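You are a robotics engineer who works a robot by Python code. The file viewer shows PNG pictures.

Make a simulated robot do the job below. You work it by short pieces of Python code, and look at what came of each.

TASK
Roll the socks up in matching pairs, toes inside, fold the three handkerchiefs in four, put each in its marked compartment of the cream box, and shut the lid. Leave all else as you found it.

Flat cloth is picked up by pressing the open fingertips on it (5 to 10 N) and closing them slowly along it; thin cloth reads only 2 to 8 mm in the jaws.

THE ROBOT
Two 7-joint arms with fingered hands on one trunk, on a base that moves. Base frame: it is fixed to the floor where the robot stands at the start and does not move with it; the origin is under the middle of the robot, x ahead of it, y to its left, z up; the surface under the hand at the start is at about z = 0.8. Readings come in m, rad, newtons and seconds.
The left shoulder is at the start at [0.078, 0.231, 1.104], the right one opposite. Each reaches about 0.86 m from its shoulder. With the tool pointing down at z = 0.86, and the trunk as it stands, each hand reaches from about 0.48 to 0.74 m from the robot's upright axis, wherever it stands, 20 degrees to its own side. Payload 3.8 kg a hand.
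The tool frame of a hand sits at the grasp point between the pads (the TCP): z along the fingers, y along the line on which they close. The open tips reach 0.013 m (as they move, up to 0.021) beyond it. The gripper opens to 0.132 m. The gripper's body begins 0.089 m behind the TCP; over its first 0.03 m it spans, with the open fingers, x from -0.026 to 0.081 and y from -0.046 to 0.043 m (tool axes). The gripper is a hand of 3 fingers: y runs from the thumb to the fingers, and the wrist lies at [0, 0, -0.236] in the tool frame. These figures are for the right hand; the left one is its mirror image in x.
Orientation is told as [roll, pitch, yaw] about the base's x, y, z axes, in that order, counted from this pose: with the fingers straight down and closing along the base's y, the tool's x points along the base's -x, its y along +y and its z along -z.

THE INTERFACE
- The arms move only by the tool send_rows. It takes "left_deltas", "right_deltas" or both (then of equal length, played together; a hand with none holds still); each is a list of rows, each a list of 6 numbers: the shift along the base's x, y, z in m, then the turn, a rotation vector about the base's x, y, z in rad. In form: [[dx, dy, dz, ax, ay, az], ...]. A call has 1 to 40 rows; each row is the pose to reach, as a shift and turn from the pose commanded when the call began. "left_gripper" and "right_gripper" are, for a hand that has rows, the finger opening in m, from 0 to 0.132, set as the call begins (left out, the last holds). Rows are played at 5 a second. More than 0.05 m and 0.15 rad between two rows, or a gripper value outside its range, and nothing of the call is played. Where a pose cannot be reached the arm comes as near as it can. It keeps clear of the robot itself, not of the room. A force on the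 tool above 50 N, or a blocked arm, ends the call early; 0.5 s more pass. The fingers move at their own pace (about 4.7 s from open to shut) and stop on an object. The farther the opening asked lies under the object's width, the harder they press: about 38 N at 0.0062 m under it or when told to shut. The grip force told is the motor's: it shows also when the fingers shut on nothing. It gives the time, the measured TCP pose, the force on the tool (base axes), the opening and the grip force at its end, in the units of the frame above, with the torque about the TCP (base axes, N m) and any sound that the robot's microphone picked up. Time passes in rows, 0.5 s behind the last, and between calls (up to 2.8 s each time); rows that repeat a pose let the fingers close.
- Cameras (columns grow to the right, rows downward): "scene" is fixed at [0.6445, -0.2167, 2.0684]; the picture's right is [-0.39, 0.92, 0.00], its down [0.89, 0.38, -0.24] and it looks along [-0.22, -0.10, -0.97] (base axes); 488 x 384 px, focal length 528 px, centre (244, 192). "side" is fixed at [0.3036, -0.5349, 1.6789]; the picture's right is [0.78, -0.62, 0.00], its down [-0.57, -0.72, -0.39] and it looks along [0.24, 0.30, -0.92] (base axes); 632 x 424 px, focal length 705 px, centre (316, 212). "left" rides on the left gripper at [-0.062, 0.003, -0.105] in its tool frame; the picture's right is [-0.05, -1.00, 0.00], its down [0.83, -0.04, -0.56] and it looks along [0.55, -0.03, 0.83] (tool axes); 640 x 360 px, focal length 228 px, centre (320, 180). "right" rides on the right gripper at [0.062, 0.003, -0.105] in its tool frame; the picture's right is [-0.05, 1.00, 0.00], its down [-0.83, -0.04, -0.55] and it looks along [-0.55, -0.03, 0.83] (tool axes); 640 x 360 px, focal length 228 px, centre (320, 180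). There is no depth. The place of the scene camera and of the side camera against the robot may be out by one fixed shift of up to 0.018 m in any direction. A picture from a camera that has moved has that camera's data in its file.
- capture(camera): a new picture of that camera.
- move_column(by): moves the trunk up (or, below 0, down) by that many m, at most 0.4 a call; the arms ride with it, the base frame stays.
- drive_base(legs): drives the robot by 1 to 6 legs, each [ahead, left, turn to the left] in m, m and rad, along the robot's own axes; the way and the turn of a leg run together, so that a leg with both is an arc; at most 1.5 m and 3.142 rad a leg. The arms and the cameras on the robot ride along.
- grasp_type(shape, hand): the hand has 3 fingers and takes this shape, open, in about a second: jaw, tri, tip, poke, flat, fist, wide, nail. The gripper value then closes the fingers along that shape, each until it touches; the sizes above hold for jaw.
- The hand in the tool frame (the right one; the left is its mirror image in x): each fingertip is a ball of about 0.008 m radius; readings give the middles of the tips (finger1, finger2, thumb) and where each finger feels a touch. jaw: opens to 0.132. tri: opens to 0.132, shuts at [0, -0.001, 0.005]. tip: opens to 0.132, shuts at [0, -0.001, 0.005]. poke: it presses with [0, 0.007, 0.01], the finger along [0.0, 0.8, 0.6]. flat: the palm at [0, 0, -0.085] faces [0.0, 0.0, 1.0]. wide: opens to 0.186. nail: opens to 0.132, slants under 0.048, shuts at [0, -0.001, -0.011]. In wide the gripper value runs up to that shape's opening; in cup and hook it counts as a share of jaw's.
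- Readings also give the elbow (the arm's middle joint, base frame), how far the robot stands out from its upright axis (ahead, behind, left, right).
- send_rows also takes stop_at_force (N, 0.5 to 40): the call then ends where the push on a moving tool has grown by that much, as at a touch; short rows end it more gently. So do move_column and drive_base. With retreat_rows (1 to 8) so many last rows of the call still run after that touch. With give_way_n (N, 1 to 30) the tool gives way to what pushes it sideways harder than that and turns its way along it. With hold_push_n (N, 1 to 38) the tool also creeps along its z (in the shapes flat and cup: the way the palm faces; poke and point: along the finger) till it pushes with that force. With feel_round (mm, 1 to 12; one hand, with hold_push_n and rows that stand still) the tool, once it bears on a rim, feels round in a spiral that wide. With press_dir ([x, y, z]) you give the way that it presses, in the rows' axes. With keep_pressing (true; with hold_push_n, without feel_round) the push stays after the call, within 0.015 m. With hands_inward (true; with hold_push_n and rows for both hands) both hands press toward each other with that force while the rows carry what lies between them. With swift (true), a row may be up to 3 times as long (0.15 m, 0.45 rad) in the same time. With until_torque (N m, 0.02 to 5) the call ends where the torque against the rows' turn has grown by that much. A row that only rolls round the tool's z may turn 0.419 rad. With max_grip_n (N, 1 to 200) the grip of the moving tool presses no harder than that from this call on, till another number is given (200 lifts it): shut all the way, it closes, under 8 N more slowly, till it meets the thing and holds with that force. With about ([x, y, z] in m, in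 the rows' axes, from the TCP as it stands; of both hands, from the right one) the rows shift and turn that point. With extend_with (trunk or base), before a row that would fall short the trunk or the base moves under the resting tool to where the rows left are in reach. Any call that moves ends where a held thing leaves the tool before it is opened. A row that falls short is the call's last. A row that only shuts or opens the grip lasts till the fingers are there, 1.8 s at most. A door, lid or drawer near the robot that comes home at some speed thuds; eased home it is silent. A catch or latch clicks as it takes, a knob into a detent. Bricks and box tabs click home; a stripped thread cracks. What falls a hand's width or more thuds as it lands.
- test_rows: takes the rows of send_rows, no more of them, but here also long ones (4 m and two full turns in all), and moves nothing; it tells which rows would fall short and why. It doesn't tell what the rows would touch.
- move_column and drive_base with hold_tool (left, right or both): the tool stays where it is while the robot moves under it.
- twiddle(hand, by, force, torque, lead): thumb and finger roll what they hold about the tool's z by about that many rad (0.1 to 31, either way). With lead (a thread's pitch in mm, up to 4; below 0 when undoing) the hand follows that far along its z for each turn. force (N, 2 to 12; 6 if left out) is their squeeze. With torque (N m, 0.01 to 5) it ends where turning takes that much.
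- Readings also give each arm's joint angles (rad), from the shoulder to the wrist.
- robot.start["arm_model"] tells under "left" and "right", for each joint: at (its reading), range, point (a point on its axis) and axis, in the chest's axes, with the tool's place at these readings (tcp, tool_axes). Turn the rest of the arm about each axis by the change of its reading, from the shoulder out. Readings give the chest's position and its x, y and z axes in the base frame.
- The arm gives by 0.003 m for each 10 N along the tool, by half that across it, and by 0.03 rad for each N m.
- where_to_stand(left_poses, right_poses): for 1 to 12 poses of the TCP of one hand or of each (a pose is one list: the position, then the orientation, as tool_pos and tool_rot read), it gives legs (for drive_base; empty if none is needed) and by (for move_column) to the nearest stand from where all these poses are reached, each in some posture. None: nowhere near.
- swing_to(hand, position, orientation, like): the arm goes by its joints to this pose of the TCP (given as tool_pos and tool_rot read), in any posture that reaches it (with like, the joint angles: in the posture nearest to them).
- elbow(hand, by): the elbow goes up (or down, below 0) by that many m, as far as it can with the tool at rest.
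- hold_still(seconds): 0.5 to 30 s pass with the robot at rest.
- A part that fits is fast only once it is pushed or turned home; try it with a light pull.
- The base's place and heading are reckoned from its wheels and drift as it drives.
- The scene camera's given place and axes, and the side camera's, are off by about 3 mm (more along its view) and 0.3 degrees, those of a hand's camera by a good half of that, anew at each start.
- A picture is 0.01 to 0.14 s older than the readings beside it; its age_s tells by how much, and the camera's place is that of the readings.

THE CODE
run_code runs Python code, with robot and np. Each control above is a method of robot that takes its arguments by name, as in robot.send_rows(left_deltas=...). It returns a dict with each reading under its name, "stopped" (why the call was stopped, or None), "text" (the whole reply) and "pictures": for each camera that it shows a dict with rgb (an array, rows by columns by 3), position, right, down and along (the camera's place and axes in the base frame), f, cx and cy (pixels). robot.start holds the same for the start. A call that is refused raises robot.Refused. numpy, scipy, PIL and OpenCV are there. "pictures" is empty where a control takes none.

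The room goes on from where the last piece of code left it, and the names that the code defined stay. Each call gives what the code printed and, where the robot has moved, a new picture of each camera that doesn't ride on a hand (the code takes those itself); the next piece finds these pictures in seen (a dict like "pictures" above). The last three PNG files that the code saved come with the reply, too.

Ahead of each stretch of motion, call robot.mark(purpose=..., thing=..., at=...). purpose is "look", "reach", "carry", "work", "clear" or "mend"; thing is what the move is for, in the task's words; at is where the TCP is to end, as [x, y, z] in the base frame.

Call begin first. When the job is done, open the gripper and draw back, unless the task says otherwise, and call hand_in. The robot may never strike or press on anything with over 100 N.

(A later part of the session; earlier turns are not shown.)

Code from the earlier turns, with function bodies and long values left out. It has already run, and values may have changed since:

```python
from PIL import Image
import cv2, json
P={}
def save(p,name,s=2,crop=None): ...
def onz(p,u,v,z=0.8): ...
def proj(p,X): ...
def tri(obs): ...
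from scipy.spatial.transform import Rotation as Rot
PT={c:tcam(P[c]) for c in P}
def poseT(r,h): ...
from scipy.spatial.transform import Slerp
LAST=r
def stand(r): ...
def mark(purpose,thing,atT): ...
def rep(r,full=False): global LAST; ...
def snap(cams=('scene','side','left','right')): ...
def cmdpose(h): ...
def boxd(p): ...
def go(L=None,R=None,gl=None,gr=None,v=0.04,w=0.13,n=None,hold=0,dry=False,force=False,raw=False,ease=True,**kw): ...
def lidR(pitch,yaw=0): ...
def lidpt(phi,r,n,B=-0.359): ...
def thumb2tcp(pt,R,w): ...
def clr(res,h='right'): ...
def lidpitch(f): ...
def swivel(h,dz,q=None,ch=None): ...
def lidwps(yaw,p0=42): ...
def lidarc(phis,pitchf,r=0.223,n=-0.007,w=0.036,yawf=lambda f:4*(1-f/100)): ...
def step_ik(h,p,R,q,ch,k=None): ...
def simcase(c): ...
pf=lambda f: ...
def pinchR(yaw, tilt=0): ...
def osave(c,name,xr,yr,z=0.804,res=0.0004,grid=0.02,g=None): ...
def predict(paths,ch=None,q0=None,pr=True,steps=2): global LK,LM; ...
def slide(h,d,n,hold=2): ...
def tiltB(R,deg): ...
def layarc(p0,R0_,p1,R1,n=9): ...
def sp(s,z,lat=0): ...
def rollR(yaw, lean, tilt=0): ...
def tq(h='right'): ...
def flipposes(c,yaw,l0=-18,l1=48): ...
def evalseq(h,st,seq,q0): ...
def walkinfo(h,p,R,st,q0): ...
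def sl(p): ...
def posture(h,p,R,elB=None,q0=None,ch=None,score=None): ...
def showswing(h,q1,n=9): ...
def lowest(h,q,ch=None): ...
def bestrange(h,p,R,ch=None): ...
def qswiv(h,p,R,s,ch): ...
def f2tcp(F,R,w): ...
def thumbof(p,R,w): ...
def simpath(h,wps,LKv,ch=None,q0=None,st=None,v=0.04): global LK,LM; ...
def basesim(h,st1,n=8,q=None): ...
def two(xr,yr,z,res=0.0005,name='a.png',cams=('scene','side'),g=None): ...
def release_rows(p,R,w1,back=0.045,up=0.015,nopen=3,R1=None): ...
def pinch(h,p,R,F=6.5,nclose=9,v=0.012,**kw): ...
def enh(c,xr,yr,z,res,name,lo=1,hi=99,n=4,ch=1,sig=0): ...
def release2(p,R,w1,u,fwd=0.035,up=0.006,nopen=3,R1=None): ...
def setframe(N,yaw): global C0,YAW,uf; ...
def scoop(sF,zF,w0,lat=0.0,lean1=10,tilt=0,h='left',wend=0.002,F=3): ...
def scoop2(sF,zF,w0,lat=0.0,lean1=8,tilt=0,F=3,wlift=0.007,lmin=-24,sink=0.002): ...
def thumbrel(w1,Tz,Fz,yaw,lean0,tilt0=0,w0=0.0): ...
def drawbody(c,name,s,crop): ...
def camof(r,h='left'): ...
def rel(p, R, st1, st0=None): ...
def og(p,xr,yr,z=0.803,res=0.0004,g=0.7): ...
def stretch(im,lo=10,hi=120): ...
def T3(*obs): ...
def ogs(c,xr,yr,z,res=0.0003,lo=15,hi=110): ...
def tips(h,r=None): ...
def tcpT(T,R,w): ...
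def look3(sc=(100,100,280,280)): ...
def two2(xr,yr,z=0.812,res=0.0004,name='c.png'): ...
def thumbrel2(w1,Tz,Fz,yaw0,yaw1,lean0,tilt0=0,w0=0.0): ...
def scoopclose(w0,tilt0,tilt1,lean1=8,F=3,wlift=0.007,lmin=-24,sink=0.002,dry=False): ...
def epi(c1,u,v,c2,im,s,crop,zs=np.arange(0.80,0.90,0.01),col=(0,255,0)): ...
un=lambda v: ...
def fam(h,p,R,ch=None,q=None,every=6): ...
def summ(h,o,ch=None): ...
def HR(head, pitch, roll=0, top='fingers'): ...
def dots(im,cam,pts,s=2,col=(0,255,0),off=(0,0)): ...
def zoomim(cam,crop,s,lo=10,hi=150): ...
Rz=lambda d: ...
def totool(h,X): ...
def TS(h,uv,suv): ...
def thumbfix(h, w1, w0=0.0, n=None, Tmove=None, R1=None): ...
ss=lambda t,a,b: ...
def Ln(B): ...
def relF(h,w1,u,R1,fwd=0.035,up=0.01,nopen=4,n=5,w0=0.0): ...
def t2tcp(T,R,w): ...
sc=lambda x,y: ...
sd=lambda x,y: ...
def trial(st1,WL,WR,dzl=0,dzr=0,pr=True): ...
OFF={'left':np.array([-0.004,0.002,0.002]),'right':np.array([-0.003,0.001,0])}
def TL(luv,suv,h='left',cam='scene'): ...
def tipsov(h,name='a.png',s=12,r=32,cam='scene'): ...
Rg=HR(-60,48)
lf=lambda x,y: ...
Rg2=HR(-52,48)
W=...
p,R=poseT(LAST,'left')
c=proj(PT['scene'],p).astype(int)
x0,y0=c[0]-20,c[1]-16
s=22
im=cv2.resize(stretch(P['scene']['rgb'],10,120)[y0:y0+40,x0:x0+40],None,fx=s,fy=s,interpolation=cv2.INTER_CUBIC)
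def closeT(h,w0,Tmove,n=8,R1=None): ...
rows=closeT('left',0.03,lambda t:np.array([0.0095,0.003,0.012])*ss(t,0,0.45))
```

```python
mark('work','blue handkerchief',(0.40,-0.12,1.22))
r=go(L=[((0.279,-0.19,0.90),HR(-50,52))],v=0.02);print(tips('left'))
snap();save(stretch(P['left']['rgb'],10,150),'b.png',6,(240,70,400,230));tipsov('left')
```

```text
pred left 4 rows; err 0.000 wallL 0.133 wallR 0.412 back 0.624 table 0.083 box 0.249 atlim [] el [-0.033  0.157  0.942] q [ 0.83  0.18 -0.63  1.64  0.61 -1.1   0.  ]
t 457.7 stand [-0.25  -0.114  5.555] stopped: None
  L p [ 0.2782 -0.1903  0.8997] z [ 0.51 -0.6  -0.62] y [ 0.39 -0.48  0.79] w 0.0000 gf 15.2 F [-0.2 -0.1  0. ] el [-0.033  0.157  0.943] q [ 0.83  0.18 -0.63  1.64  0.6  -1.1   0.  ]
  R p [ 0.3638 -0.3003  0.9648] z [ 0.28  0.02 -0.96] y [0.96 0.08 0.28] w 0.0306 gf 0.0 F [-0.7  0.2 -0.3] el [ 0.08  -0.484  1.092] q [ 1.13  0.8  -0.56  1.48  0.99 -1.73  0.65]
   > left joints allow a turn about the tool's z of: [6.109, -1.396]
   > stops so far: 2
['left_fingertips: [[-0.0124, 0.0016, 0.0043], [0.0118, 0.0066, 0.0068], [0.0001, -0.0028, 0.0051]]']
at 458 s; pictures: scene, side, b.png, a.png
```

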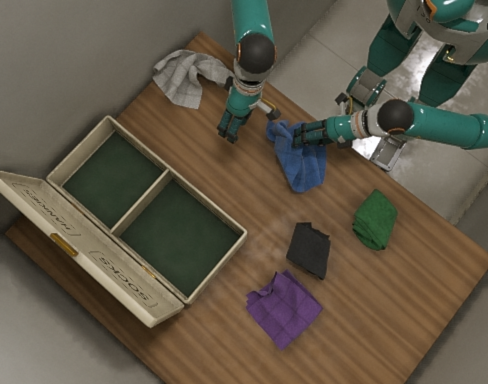

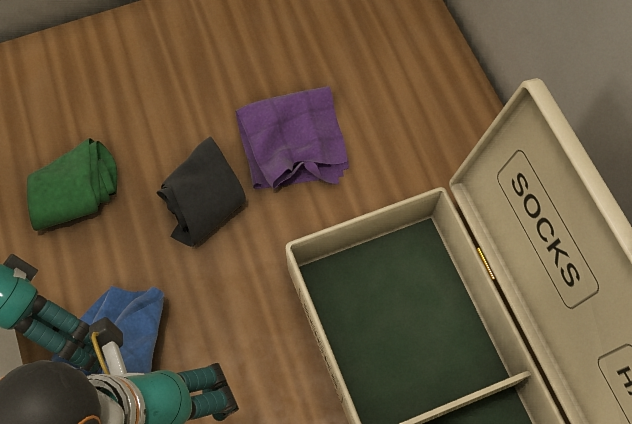

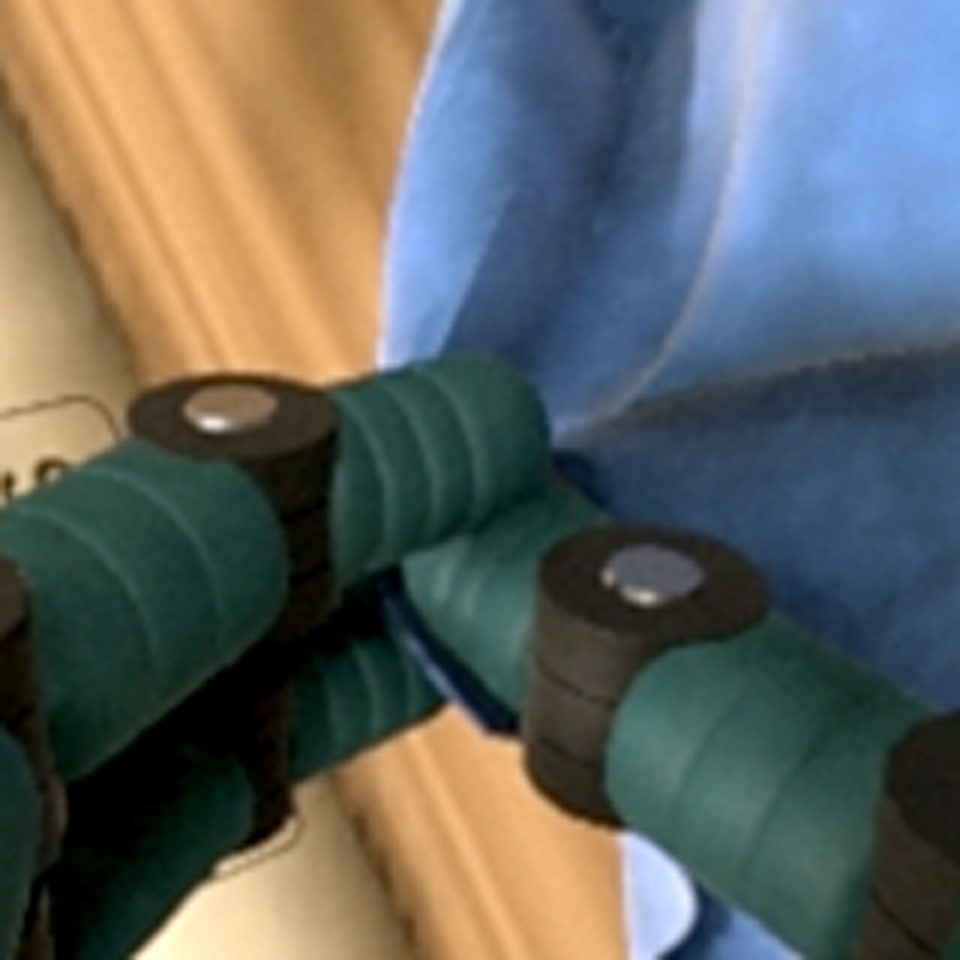

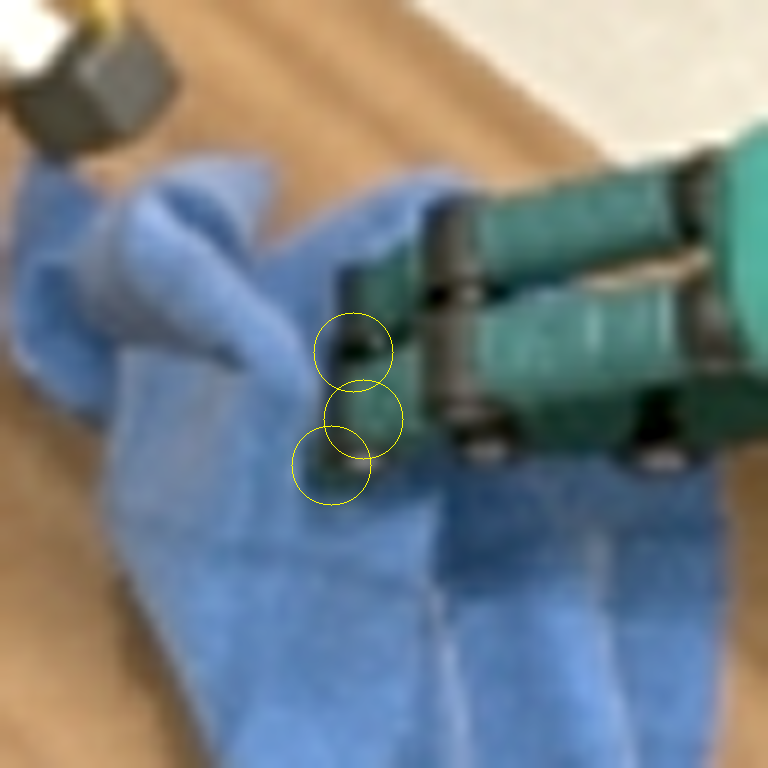

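```python
mark('work','blue handkerchief',(0.37,-0.10,1.235))
r=go(L=[((0.29,-0.16,1.02),HR(-50,58)),((0.32,-0.125,1.15),HR(-50,66)),((0.37,-0.10,1.235),HR(-50,72))],v=0.03,hold=3);print(tips('left'))
snap();save(stretch(P['left']['rgb'],10,150),'b.png',2);save(stretch(P['scene']['rgb'],10,150),'a.png',6,(230,90,390,250));save(stretch(P['side']['rgb'],15,130),'c.png',3,(0,100,330,424))
```

```text
pred left 17 rows; err 0.000 wallL 0.101 wallR 0.421 back 0.550 table 0.131 box 0.266 atlim [] el [0.058 0.185 1.088] q [ 1.29  0.35 -0.19  1.53  1.02 -1.22 -0.11]
t 461.5 stand [-0.25  -0.114  5.555] stopped: None
  L p [ 0.3701 -0.1     1.2349] z [ 0.62 -0.73 -0.3 ] y [ 0.2  -0.23  0.95] w 0.0000 gf 14.9 F [-0.9  0.2  0. ] el [0.057 0.186 1.086] q [ 1.29  0.35 -0.19  1.54  1.01 -1.21 -0.1 ]
  R p [ 0.3638 -0.3001  0.9649] z [ 0.28  0.02 -0.96] y [0.96 0.08 0.28] w 0.0306 gf 0.0 F [-0.9  0.1 -0.4] el [ 0.08  -0.484  1.092] q [ 1.13  0.8  -0.56  1.48  0.99 -1.73  0.65]
   > left_mean force: [-0.77, 0.49, -0.02]
   > right_mean force: [-0.63, 0.28, -0.42]
   > left joints allow a turn about the tool's z of: [3.142, -3.84]
   > stops so far: 2
['left_fingertips: [[-0.0124, 0.0016, 0.0043], [0.0118, 0.0066, 0.0068], [0.0001, -0.0028, 0.0051]]']
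at 462 s; pictures: scene, side, b.png, a.png, c.png
```

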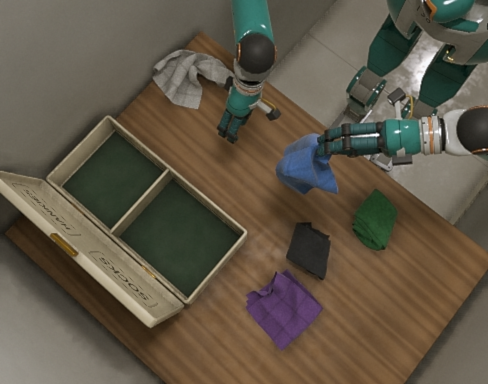

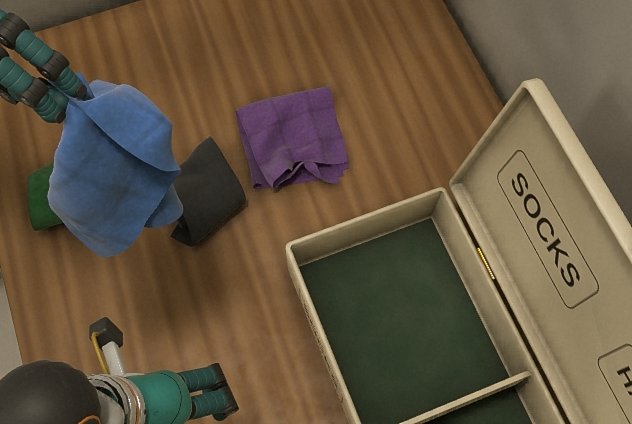

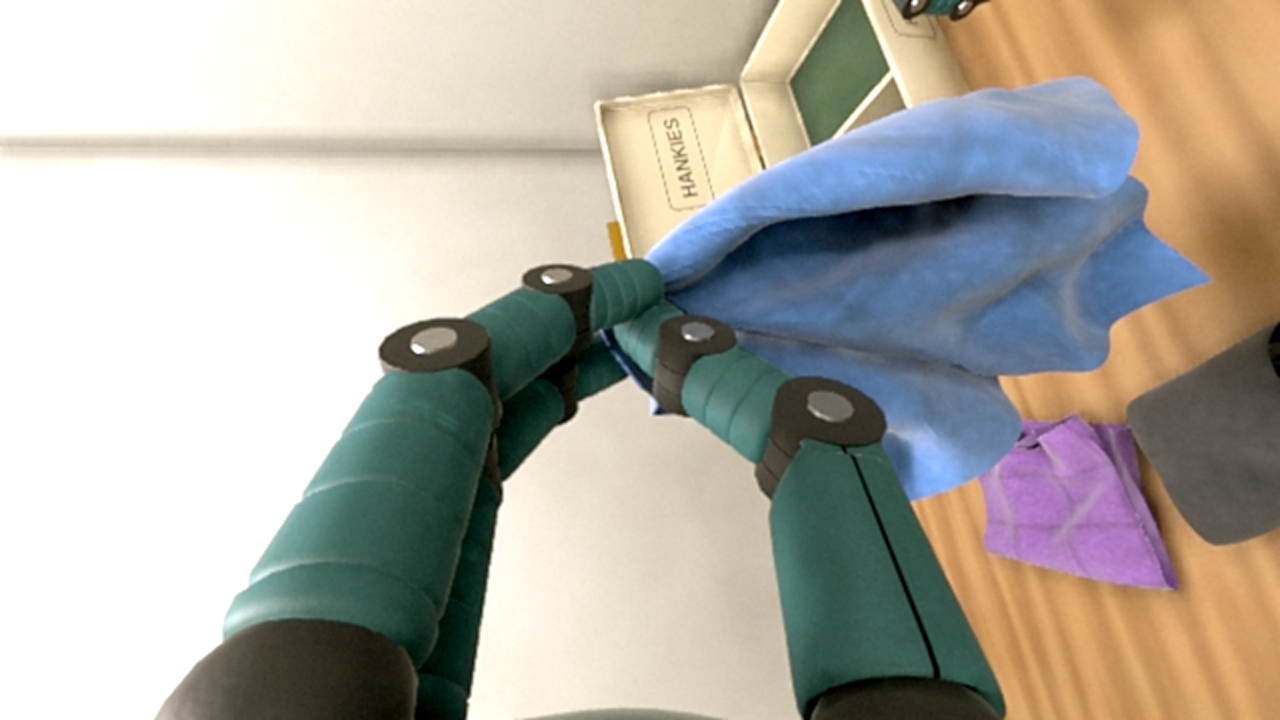

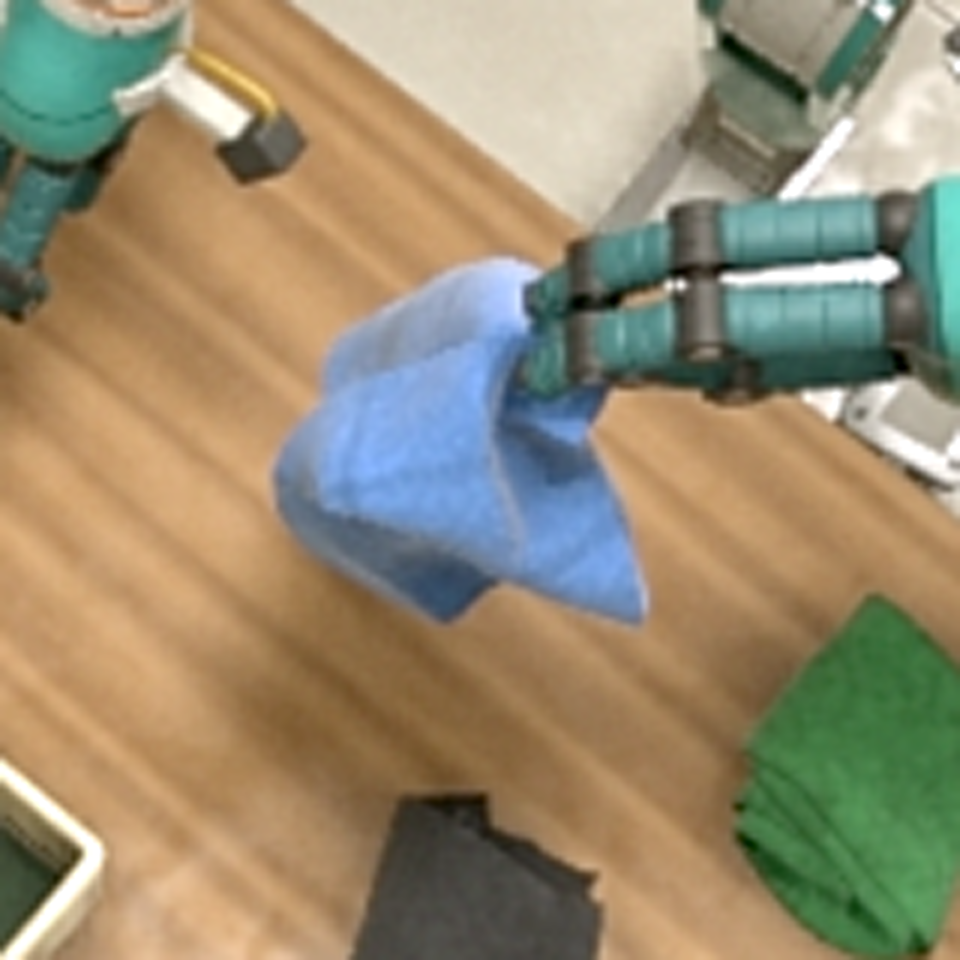

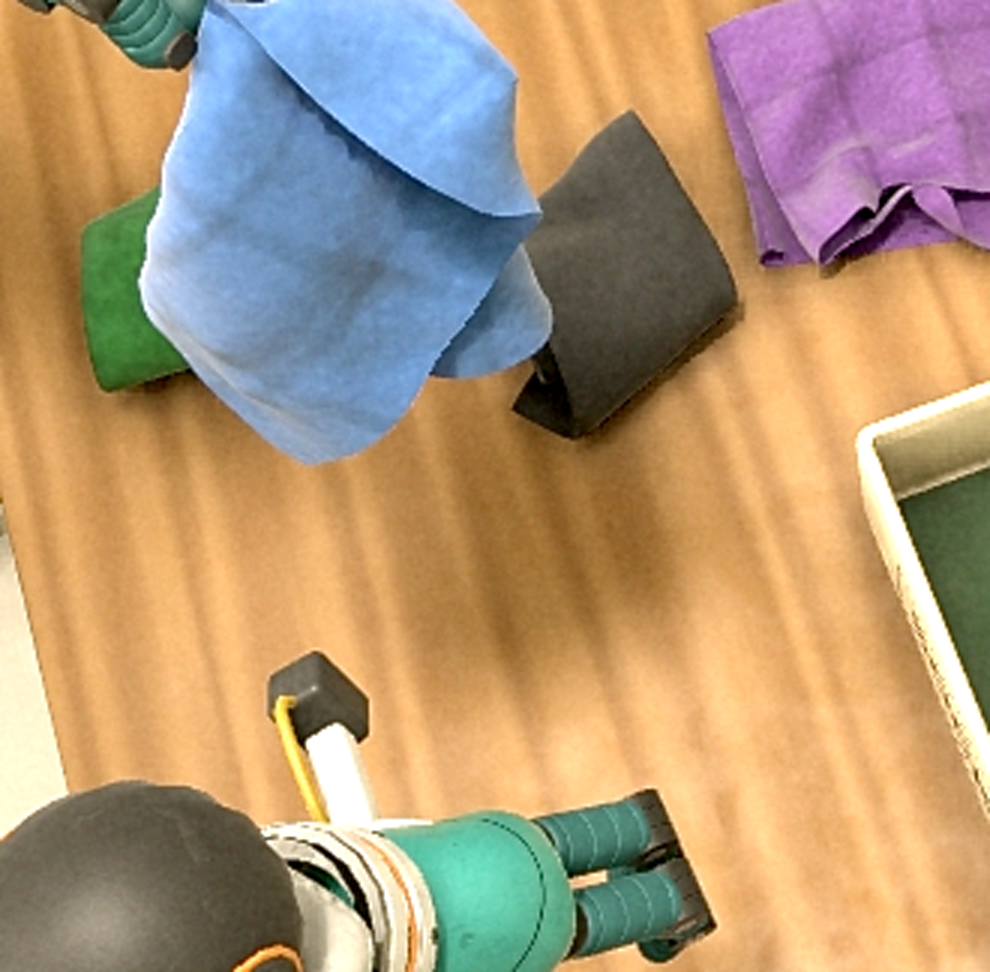

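```python
st1=stand(LAST)
for W in ([((0.33,-0.27,0.98),HR(25,55,45)),((0.31,-0.23,0.99),HR(45,88,90))],[((0.33,-0.25,0.98),HR(15,55,45)),((0.29,-0.20,0.99),HR(30,88,90))]):
  for dz in (0,-0.04,-0.07,-0.09): trial(st1,None,W,0,dz)
snap();save(stretch(P['left']['rgb'],10,150),'b.png',3,(280,10,640,280));save(stretch(P['side']['rgb'],15,130),'c.png',5,(20,60,220,280))
```

```text
r dz 0 sw0 59 False err 0.0002 elB -0.542..-0.496 sw 36 q2min 0.55 q4 1.54..2.07 q6 -1.70..-0.53 q7 0.70..1.20 qend [ 0.29  0.55 -0.08  1.93  1.3  -0.53  0.94] tb 0.144 box 0.220
  r dz -0.04 sw0 43 True err 0.0002 elB -0.480..-0.404 sw 9 q2min 0.18 q4 1.54..2.07 q6 -1.86..-0.91 q7 0.56..0.92 qend [ 0.31  0.18  0.21  1.94  1.19 -0.91  0.75] tb 0.144 box 0.220
  r dz -0.07 sw0 28 True err 0.0002 elB -0.421..-0.321 sw -11 q2min -0.08 q4 1.53..2.07 q6 -1.97..-1.19 q7 0.40..0.68 qend [ 0.4  -0.08  0.45  1.94  1.08 -1.19  0.61] tb 0.144 box 0.220
  r dz -0.09 sw0 28 True err 0.0002 elB -0.421..-0.321 sw -11 q2min -0.08 q4 1.53..2.07 q6 -1.97..-1.19 q7 0.40..0.68 qend [ 0.4  -0.08  0.45  1.94  1.08 -1.19  0.61] tb 0.144 box 0.220
  r dz 0 sw0 59 False err 0.0002 elB -0.522..-0.457 sw 25 q2min 0.37 q4 1.53..2.17 q6 -1.70..-0.55 q7 0.70..1.66 qend [ 0.22  0.37 -0.2   2.14  0.33 -0.55  1.66] tb 0.145 box 0.219
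  r dz -0.04 sw0 43 True err 0.0001 elB -0.468..-0.390 sw 9 q2min 0.14 q4 1.53..2.17 q6 -1.86..-0.66 q7 0.57..1.26 qend [ 0.19  0.14 -0.05  2.13  0.55 -0.66  1.25] tb 0.145 box 0.219
  r dz -0.07 sw0 28 True err 0.0002 elB -0.416..-0.312 sw -9 q2min -0.12 q4 1.53..2.17 q6 -1.97..-0.82 q7 0.41..0.96 qend [ 0.2  -0.12  0.12  2.13  0.67 -0.82  0.91] tb 0.145 box 0.219
  r dz -0.09 sw0 28 True err 0.0002 elB -0.416..-0.312 sw -9 q2min -0.12 q4 1.53..2.17 q6 -1.97..-0.82 q7 0.41..0.96 qend [ 0.2  -0.12  0.12  2.13  0.67 -0.82  0.91] tb 0.145 box 0.219
at 463 s; pictures: b.png, c.png
```

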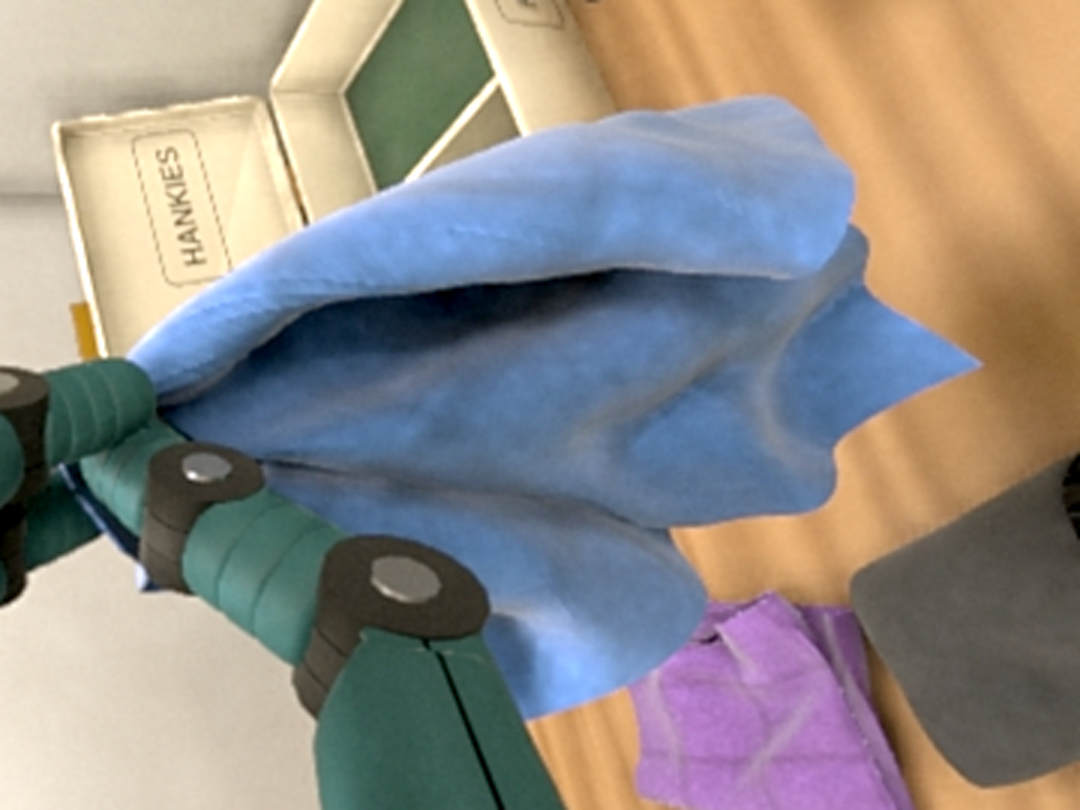

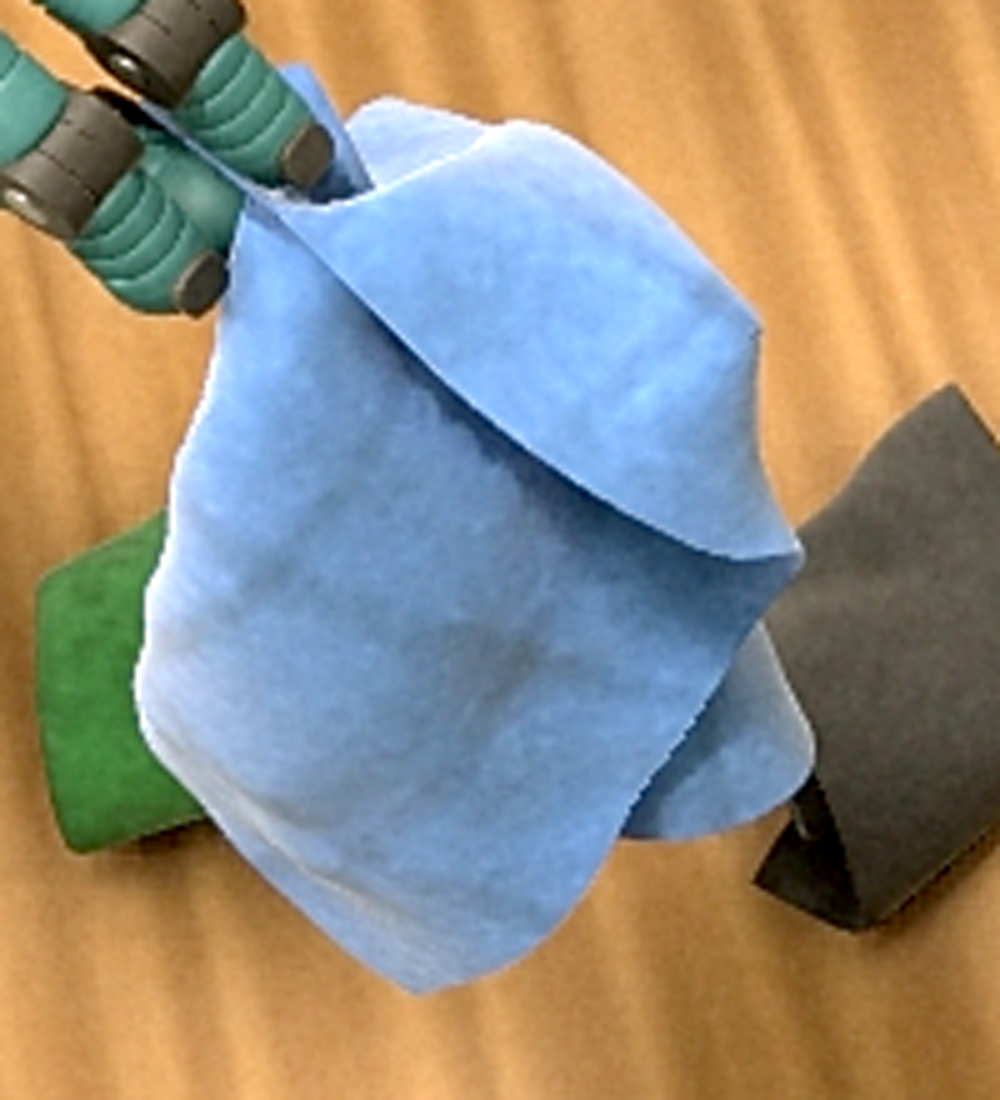

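```python
mark('reach','blue handkerchief',(0.31,-0.235,0.99))
r=robot.elbow(hand='right',by=-0.06);rep(r)
r=go(R=[((0.33,-0.27,0.98),HR(25,55,45)),((0.31,-0.235,0.99),HR(45,88,90))],gr=0.032)
snap();save(stretch(P['right']['rgb'],10,150),'b.png',2);save(stretch(P['scene']['rgb'],10,150),'a.png',6,(230,90,390,250));save(stretch(P['side']['rgb'],15,130),'c.png',3,(0,60,330,424))
```

```text
t 464.2 stand [-0.25  -0.114  5.555] stopped: None
  L p [ 0.37   -0.0998  1.2354] z [ 0.62 -0.73 -0.3 ] y [ 0.2  -0.23  0.95] w 0.0000 gf 15.8 F [-1.   0.4 -0.1] el [0.058 0.186 1.087] q [ 1.29  0.35 -0.19  1.54  1.01 -1.21 -0.1 ]
  R p [ 0.364  -0.3005  0.965 ] z [ 0.27  0.03 -0.96] y [0.96 0.08 0.28] w 0.0306 gf 0.1 F [-0.6  0.1 -0.4] el [ 0.077 -0.435  1.038] q [ 1.04  0.56 -0.22  1.47  0.65 -1.94  0.46]
   > stops so far: 2
 pred right 15 rows; err 0.000 wallL 0.578 wallR 0.083 back 0.525 table 0.144 box 0.219 atlim [] el [-0.123 -0.366  0.865] q [ 0.34  0.06  0.33  1.94  1.16 -1.05  0.68]
   alt right elbow B range -0.484 -0.413 end [-0.127 -0.413  0.87 ] ok True
t 467.8 stand [-0.25  -0.114  5.555] stopped: None
  L p [ 0.3699 -0.0998  1.2352] z [ 0.62 -0.73 -0.3 ] y [ 0.2  -0.23  0.95] w 0.0000 gf 14.7 F [-0.9  0.2  0. ] el [0.058 0.186 1.087] q [ 1.29  0.35 -0.19  1.54  1.01 -1.21 -0.1 ]
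  R p [ 0.309  -0.235   0.9899] z [ 0.71  0.71 -0.04] y [ 0.71 -0.71  0.  ] w 0.0320 gf 0.0 F [-0.9  0.  -1. ] el [-0.126 -0.387  0.866] q [ 0.31  0.13  0.27  1.94  1.18 -0.98  0.72]
   > right joints allow a turn about the tool's z of: [2.269, -6.283]
   > stops so far: 2
at 468 s; pictures: scene, side, b.png, a.png, c.png
```

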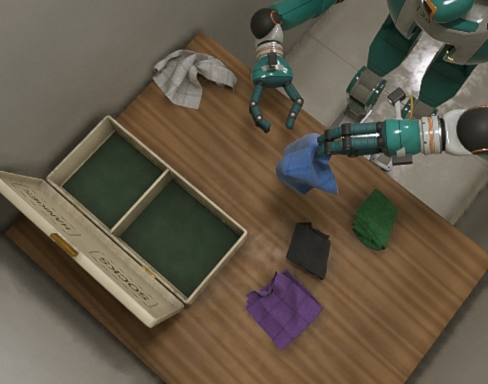

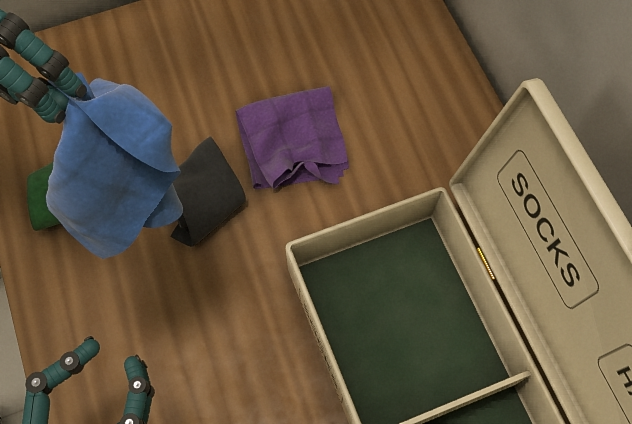

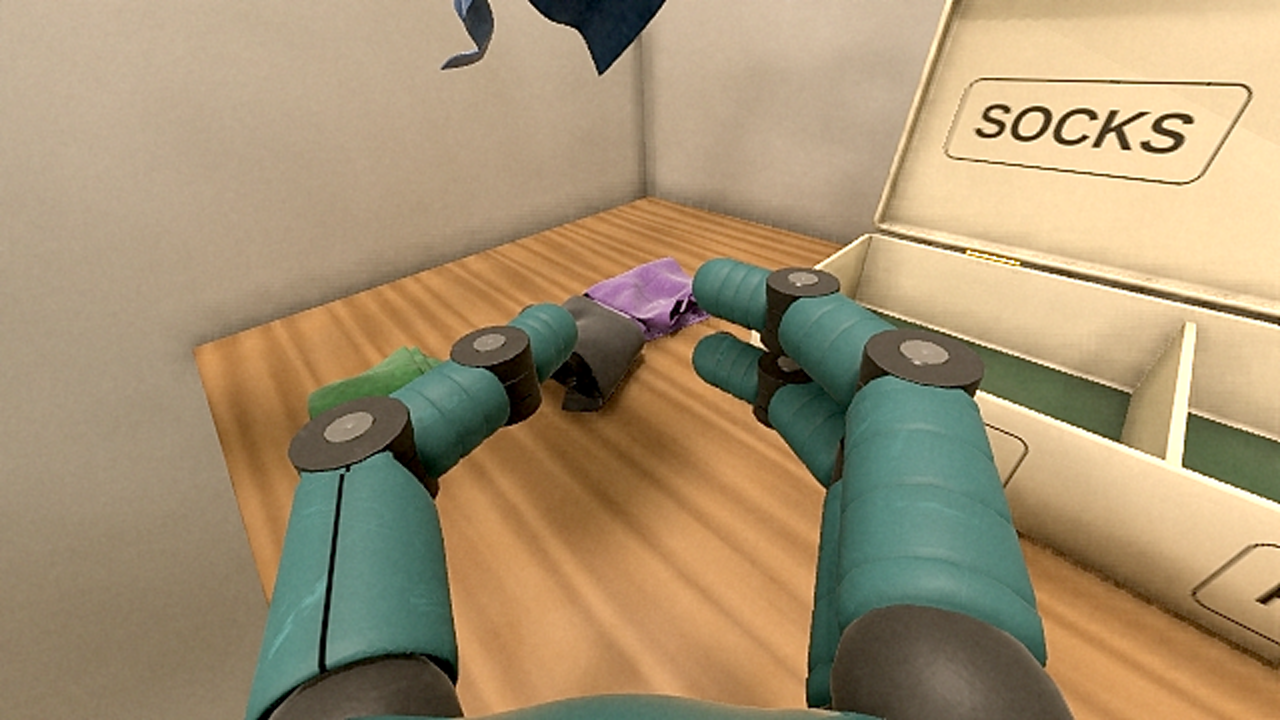

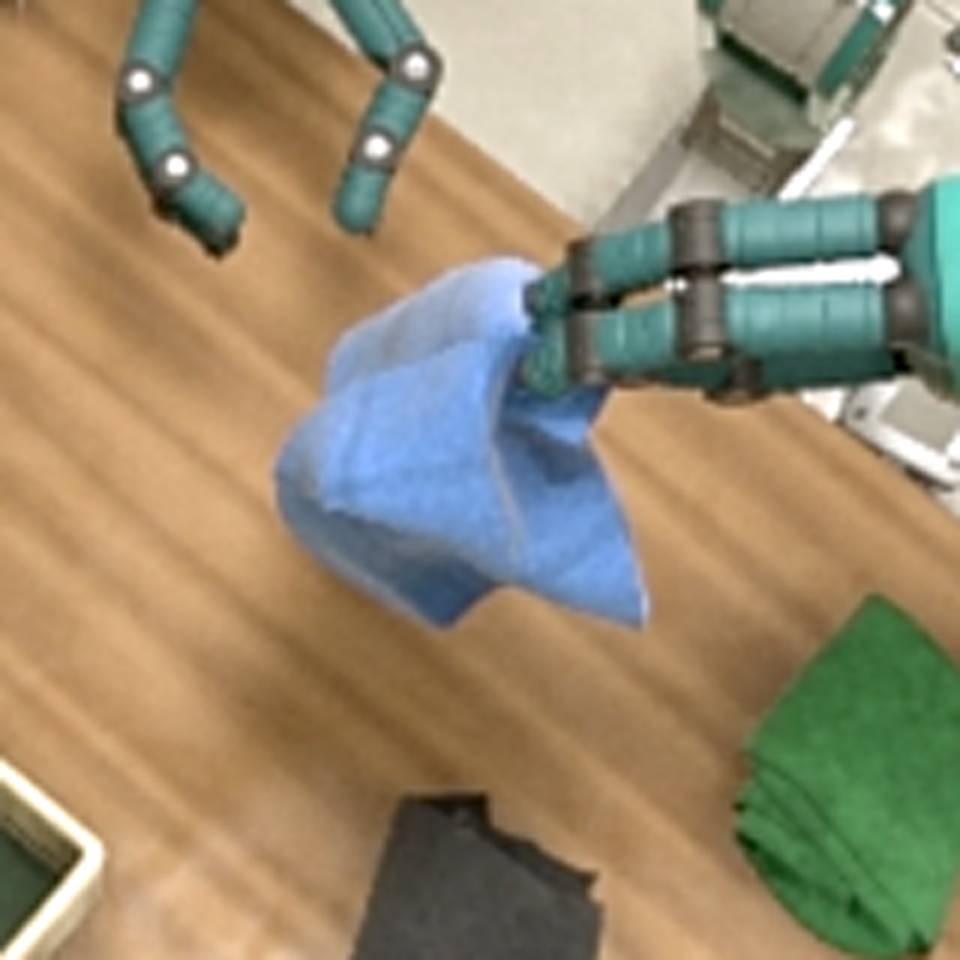

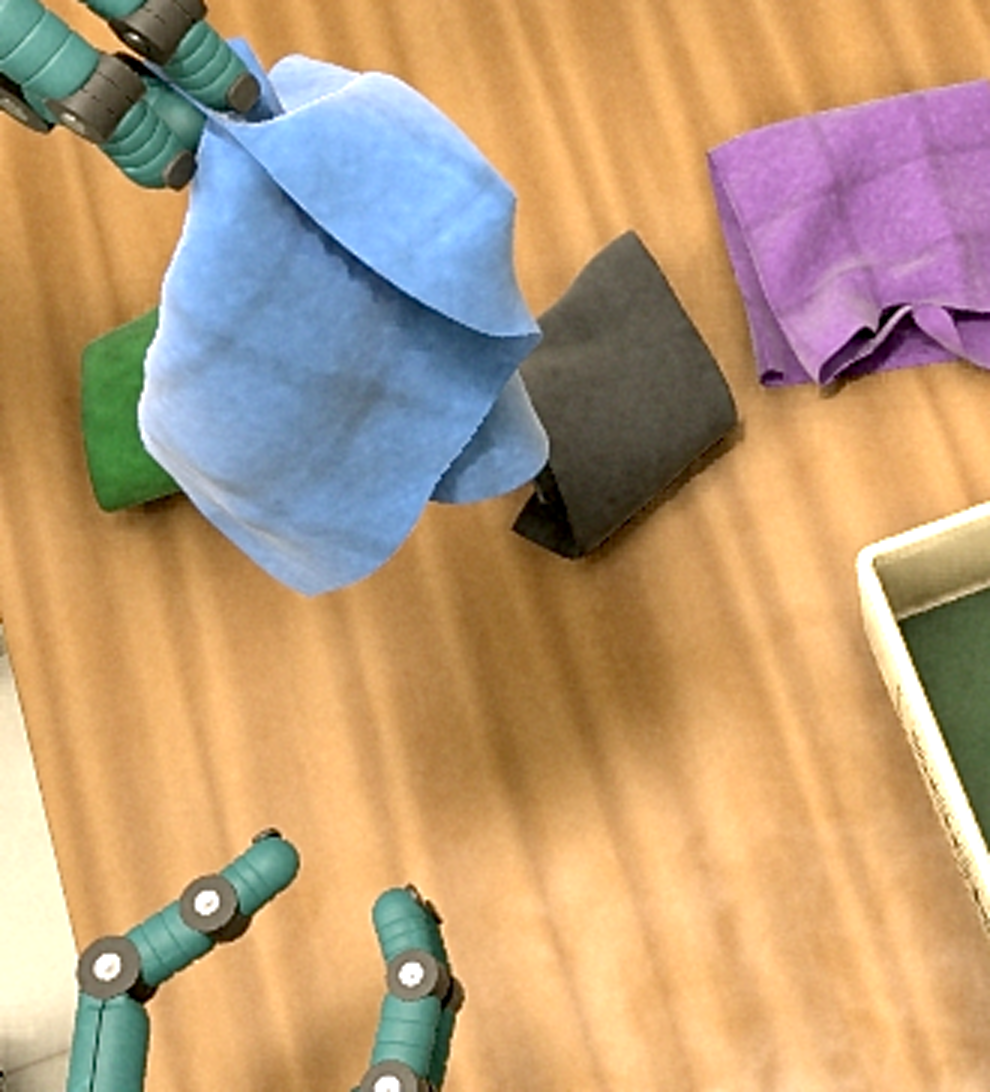

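```python
PR0=dict(PT['right']);
r=go(R=[((0.305,-0.235,1.07),HR(45,102,90))],v=0.03)
snap();save(stretch(P['right']['rgb'],5,120),'b.png',4,(150,0,450,230));save(stretch(P['left']['rgb'],10,150),'a.png',3,(280,10,640,280))
```

```text
pred right 4 rows; err 0.000 wallL 0.624 wallR 0.148 back 0.623 table 0.148 box 0.265 atlim [] el [-0.114 -0.369  0.868] q [ 0.36  0.08  0.32  1.99  1.34 -0.91  0.65]
t 469.1 stand [-0.25  -0.114  5.555] stopped: None
  L p [ 0.3701 -0.0997  1.2349] z [ 0.62 -0.73 -0.3 ] y [ 0.2  -0.23  0.95] w 0.0000 gf 15.2 F [-0.9  0.2  0.1] el [0.058 0.186 1.086] q [ 1.29  0.35 -0.19  1.54  1.01 -1.21 -0.1 ]
  R p [ 0.3045 -0.2352  1.0704] z [0.69 0.69 0.2 ] y [ 0.7  -0.71  0.01] w 0.0320 gf 0.1 F [-1.2 -0.5 -0.9] el [-0.115 -0.371  0.868] q [ 0.36  0.09  0.31  2.    1.34 -0.9   0.65]
   > right joints allow a turn about the tool's z of: [2.443, -3.665]
   > stops so far: 2
at 469 s; pictures: scene, side, b.png, a.png
```

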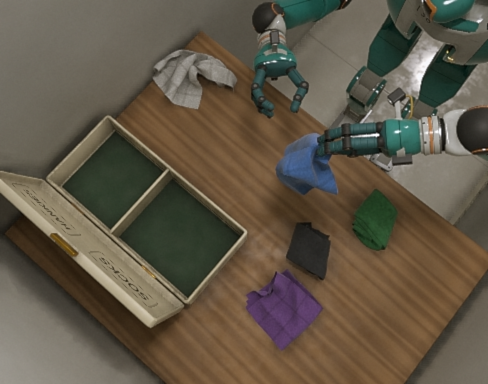

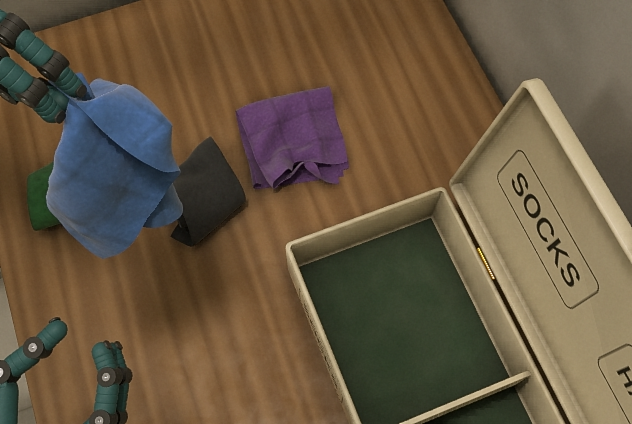

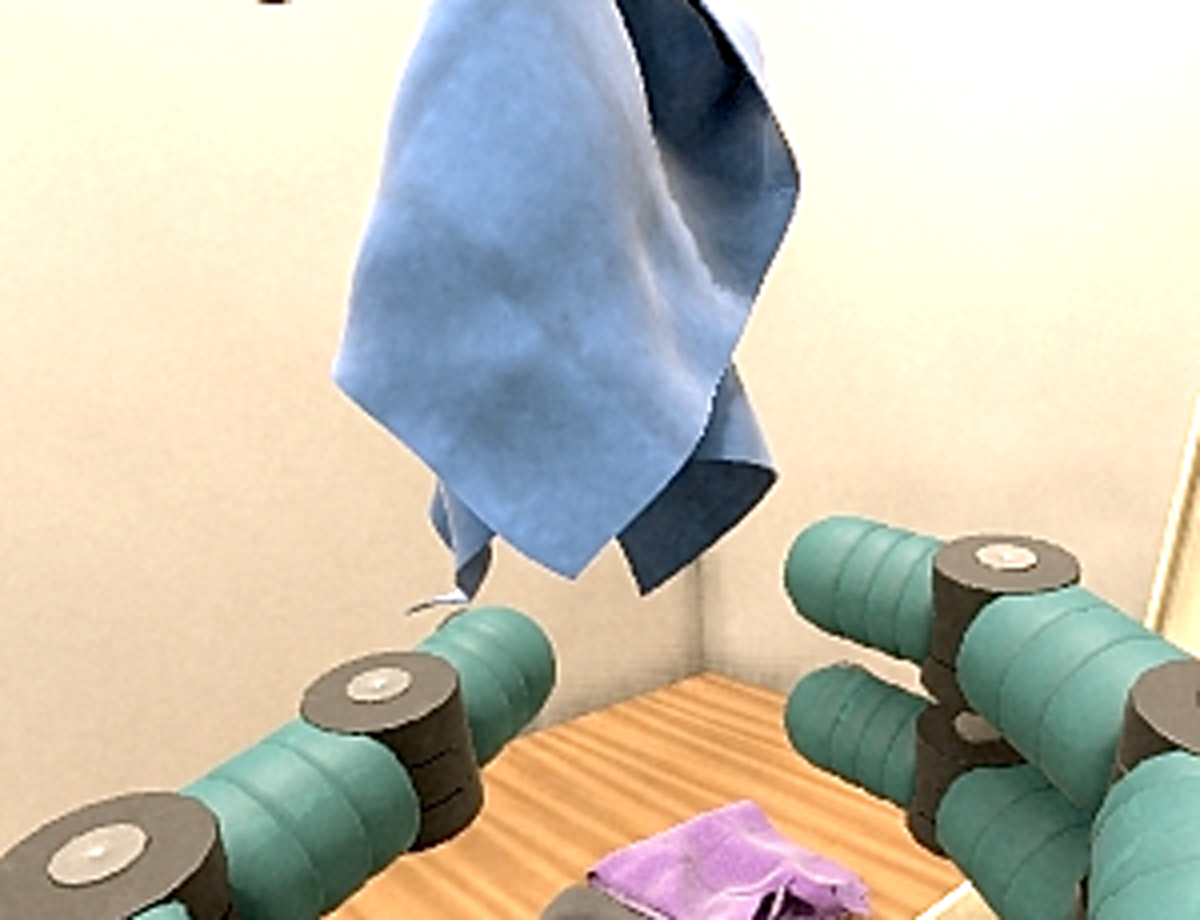

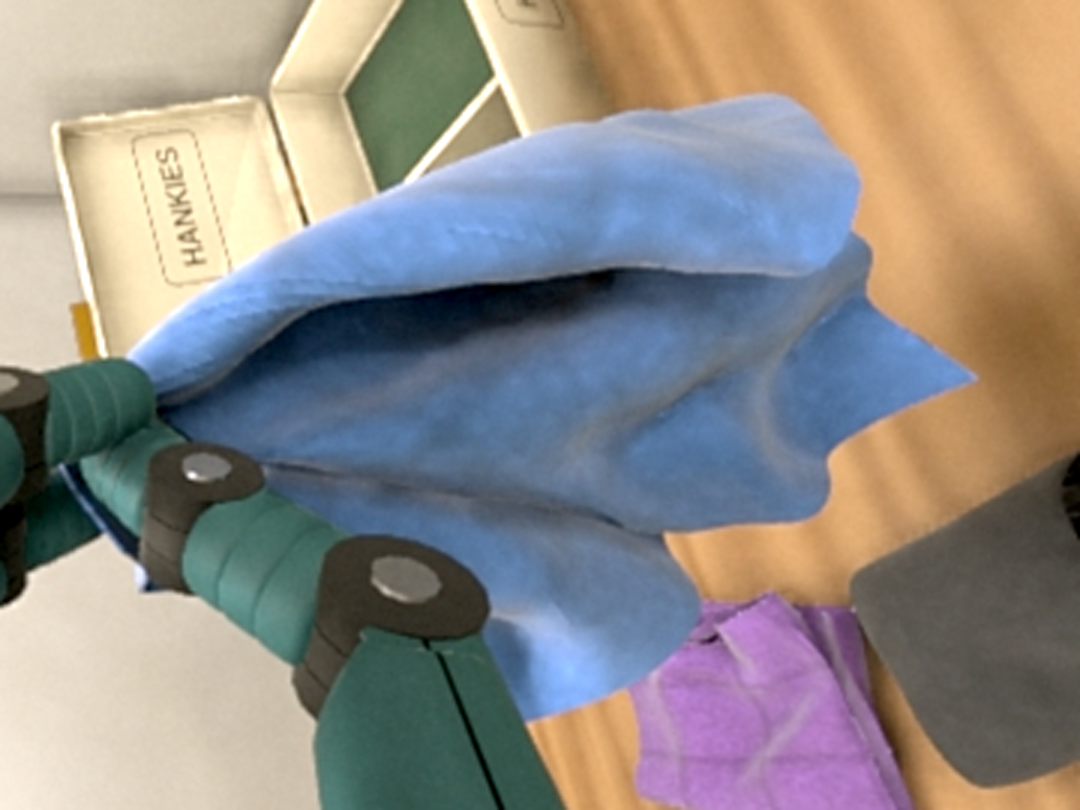

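```python
rt=lambda x,y:(150+x/4-0.37,y/4-0.37);sd=lambda x,y:(x/3-0.33,60+y/3-0.33)
# side-camera offset for the right hand from its own fingertips
p,R=poseT(LAST,'right')
for t in LAST['right_fingertips']: print(proj(PT['side'],p+R@np.array(t)),proj(PT['scene'],p+R@np.array(t)))
save(stretch(P['side']['rgb'],15,130),'a.png',6,(20,160,200,370));tipsov('right','b.png')
for a,b in [((575,578),(312,595)),((335,378),(140,430)),((800,180),(540,335)),((778,472),(548,455))]: TS('right',rt(*a),sd(*b))
print(T3(('left',605,136.3),('right',*rt(642,595))))
X,e=tri([(PR0,300,36.5),(PT['right'],*rt(642,595))]);print(X,e)
X,e=tri([(PR0,221,34.5),(PT['right'],*rt(408,610))]);print(X,e)
```

```text
[104.95072174 359.86967583] [270.53862666 106.53367901]
[115.17852494 359.30956297] [270.44341651 113.64666412]
[ 60.95965515 338.4968216 ] [294.31381985 107.85724542]
[ 0.3435 -0.1627  1.0653] [-0.3 -0.1] [-0.021  -0.0241  0.0761]
[ 0.3186 -0.1139  1.1082] [-2.3 -0.8] [ 0.0179 -0.0761  0.1012]
[ 0.4366 -0.1487  1.1494] [-1.  -0.4] [0.0456 0.0319 0.1676]
[ 0.425  -0.1511  1.0777] [-0.6 -0.2] [-0.0226  0.0251  0.1432]
(array([ 0.3747, -0.1093,  1.0347]), [array([-54.1,  -4.4]), array([-22.2,  10.5])])
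[ 0.41466753 -0.10451764  1.03809411] [array([-0.4,  0. ]), array([ 0.3, -0. ])]
[ 0.34395273 -0.08342424  1.04523494] [array([ 0.4, -0.1]), array([-0.3,  0.1])]
at 469 s; pictures: a.png, b.png
```

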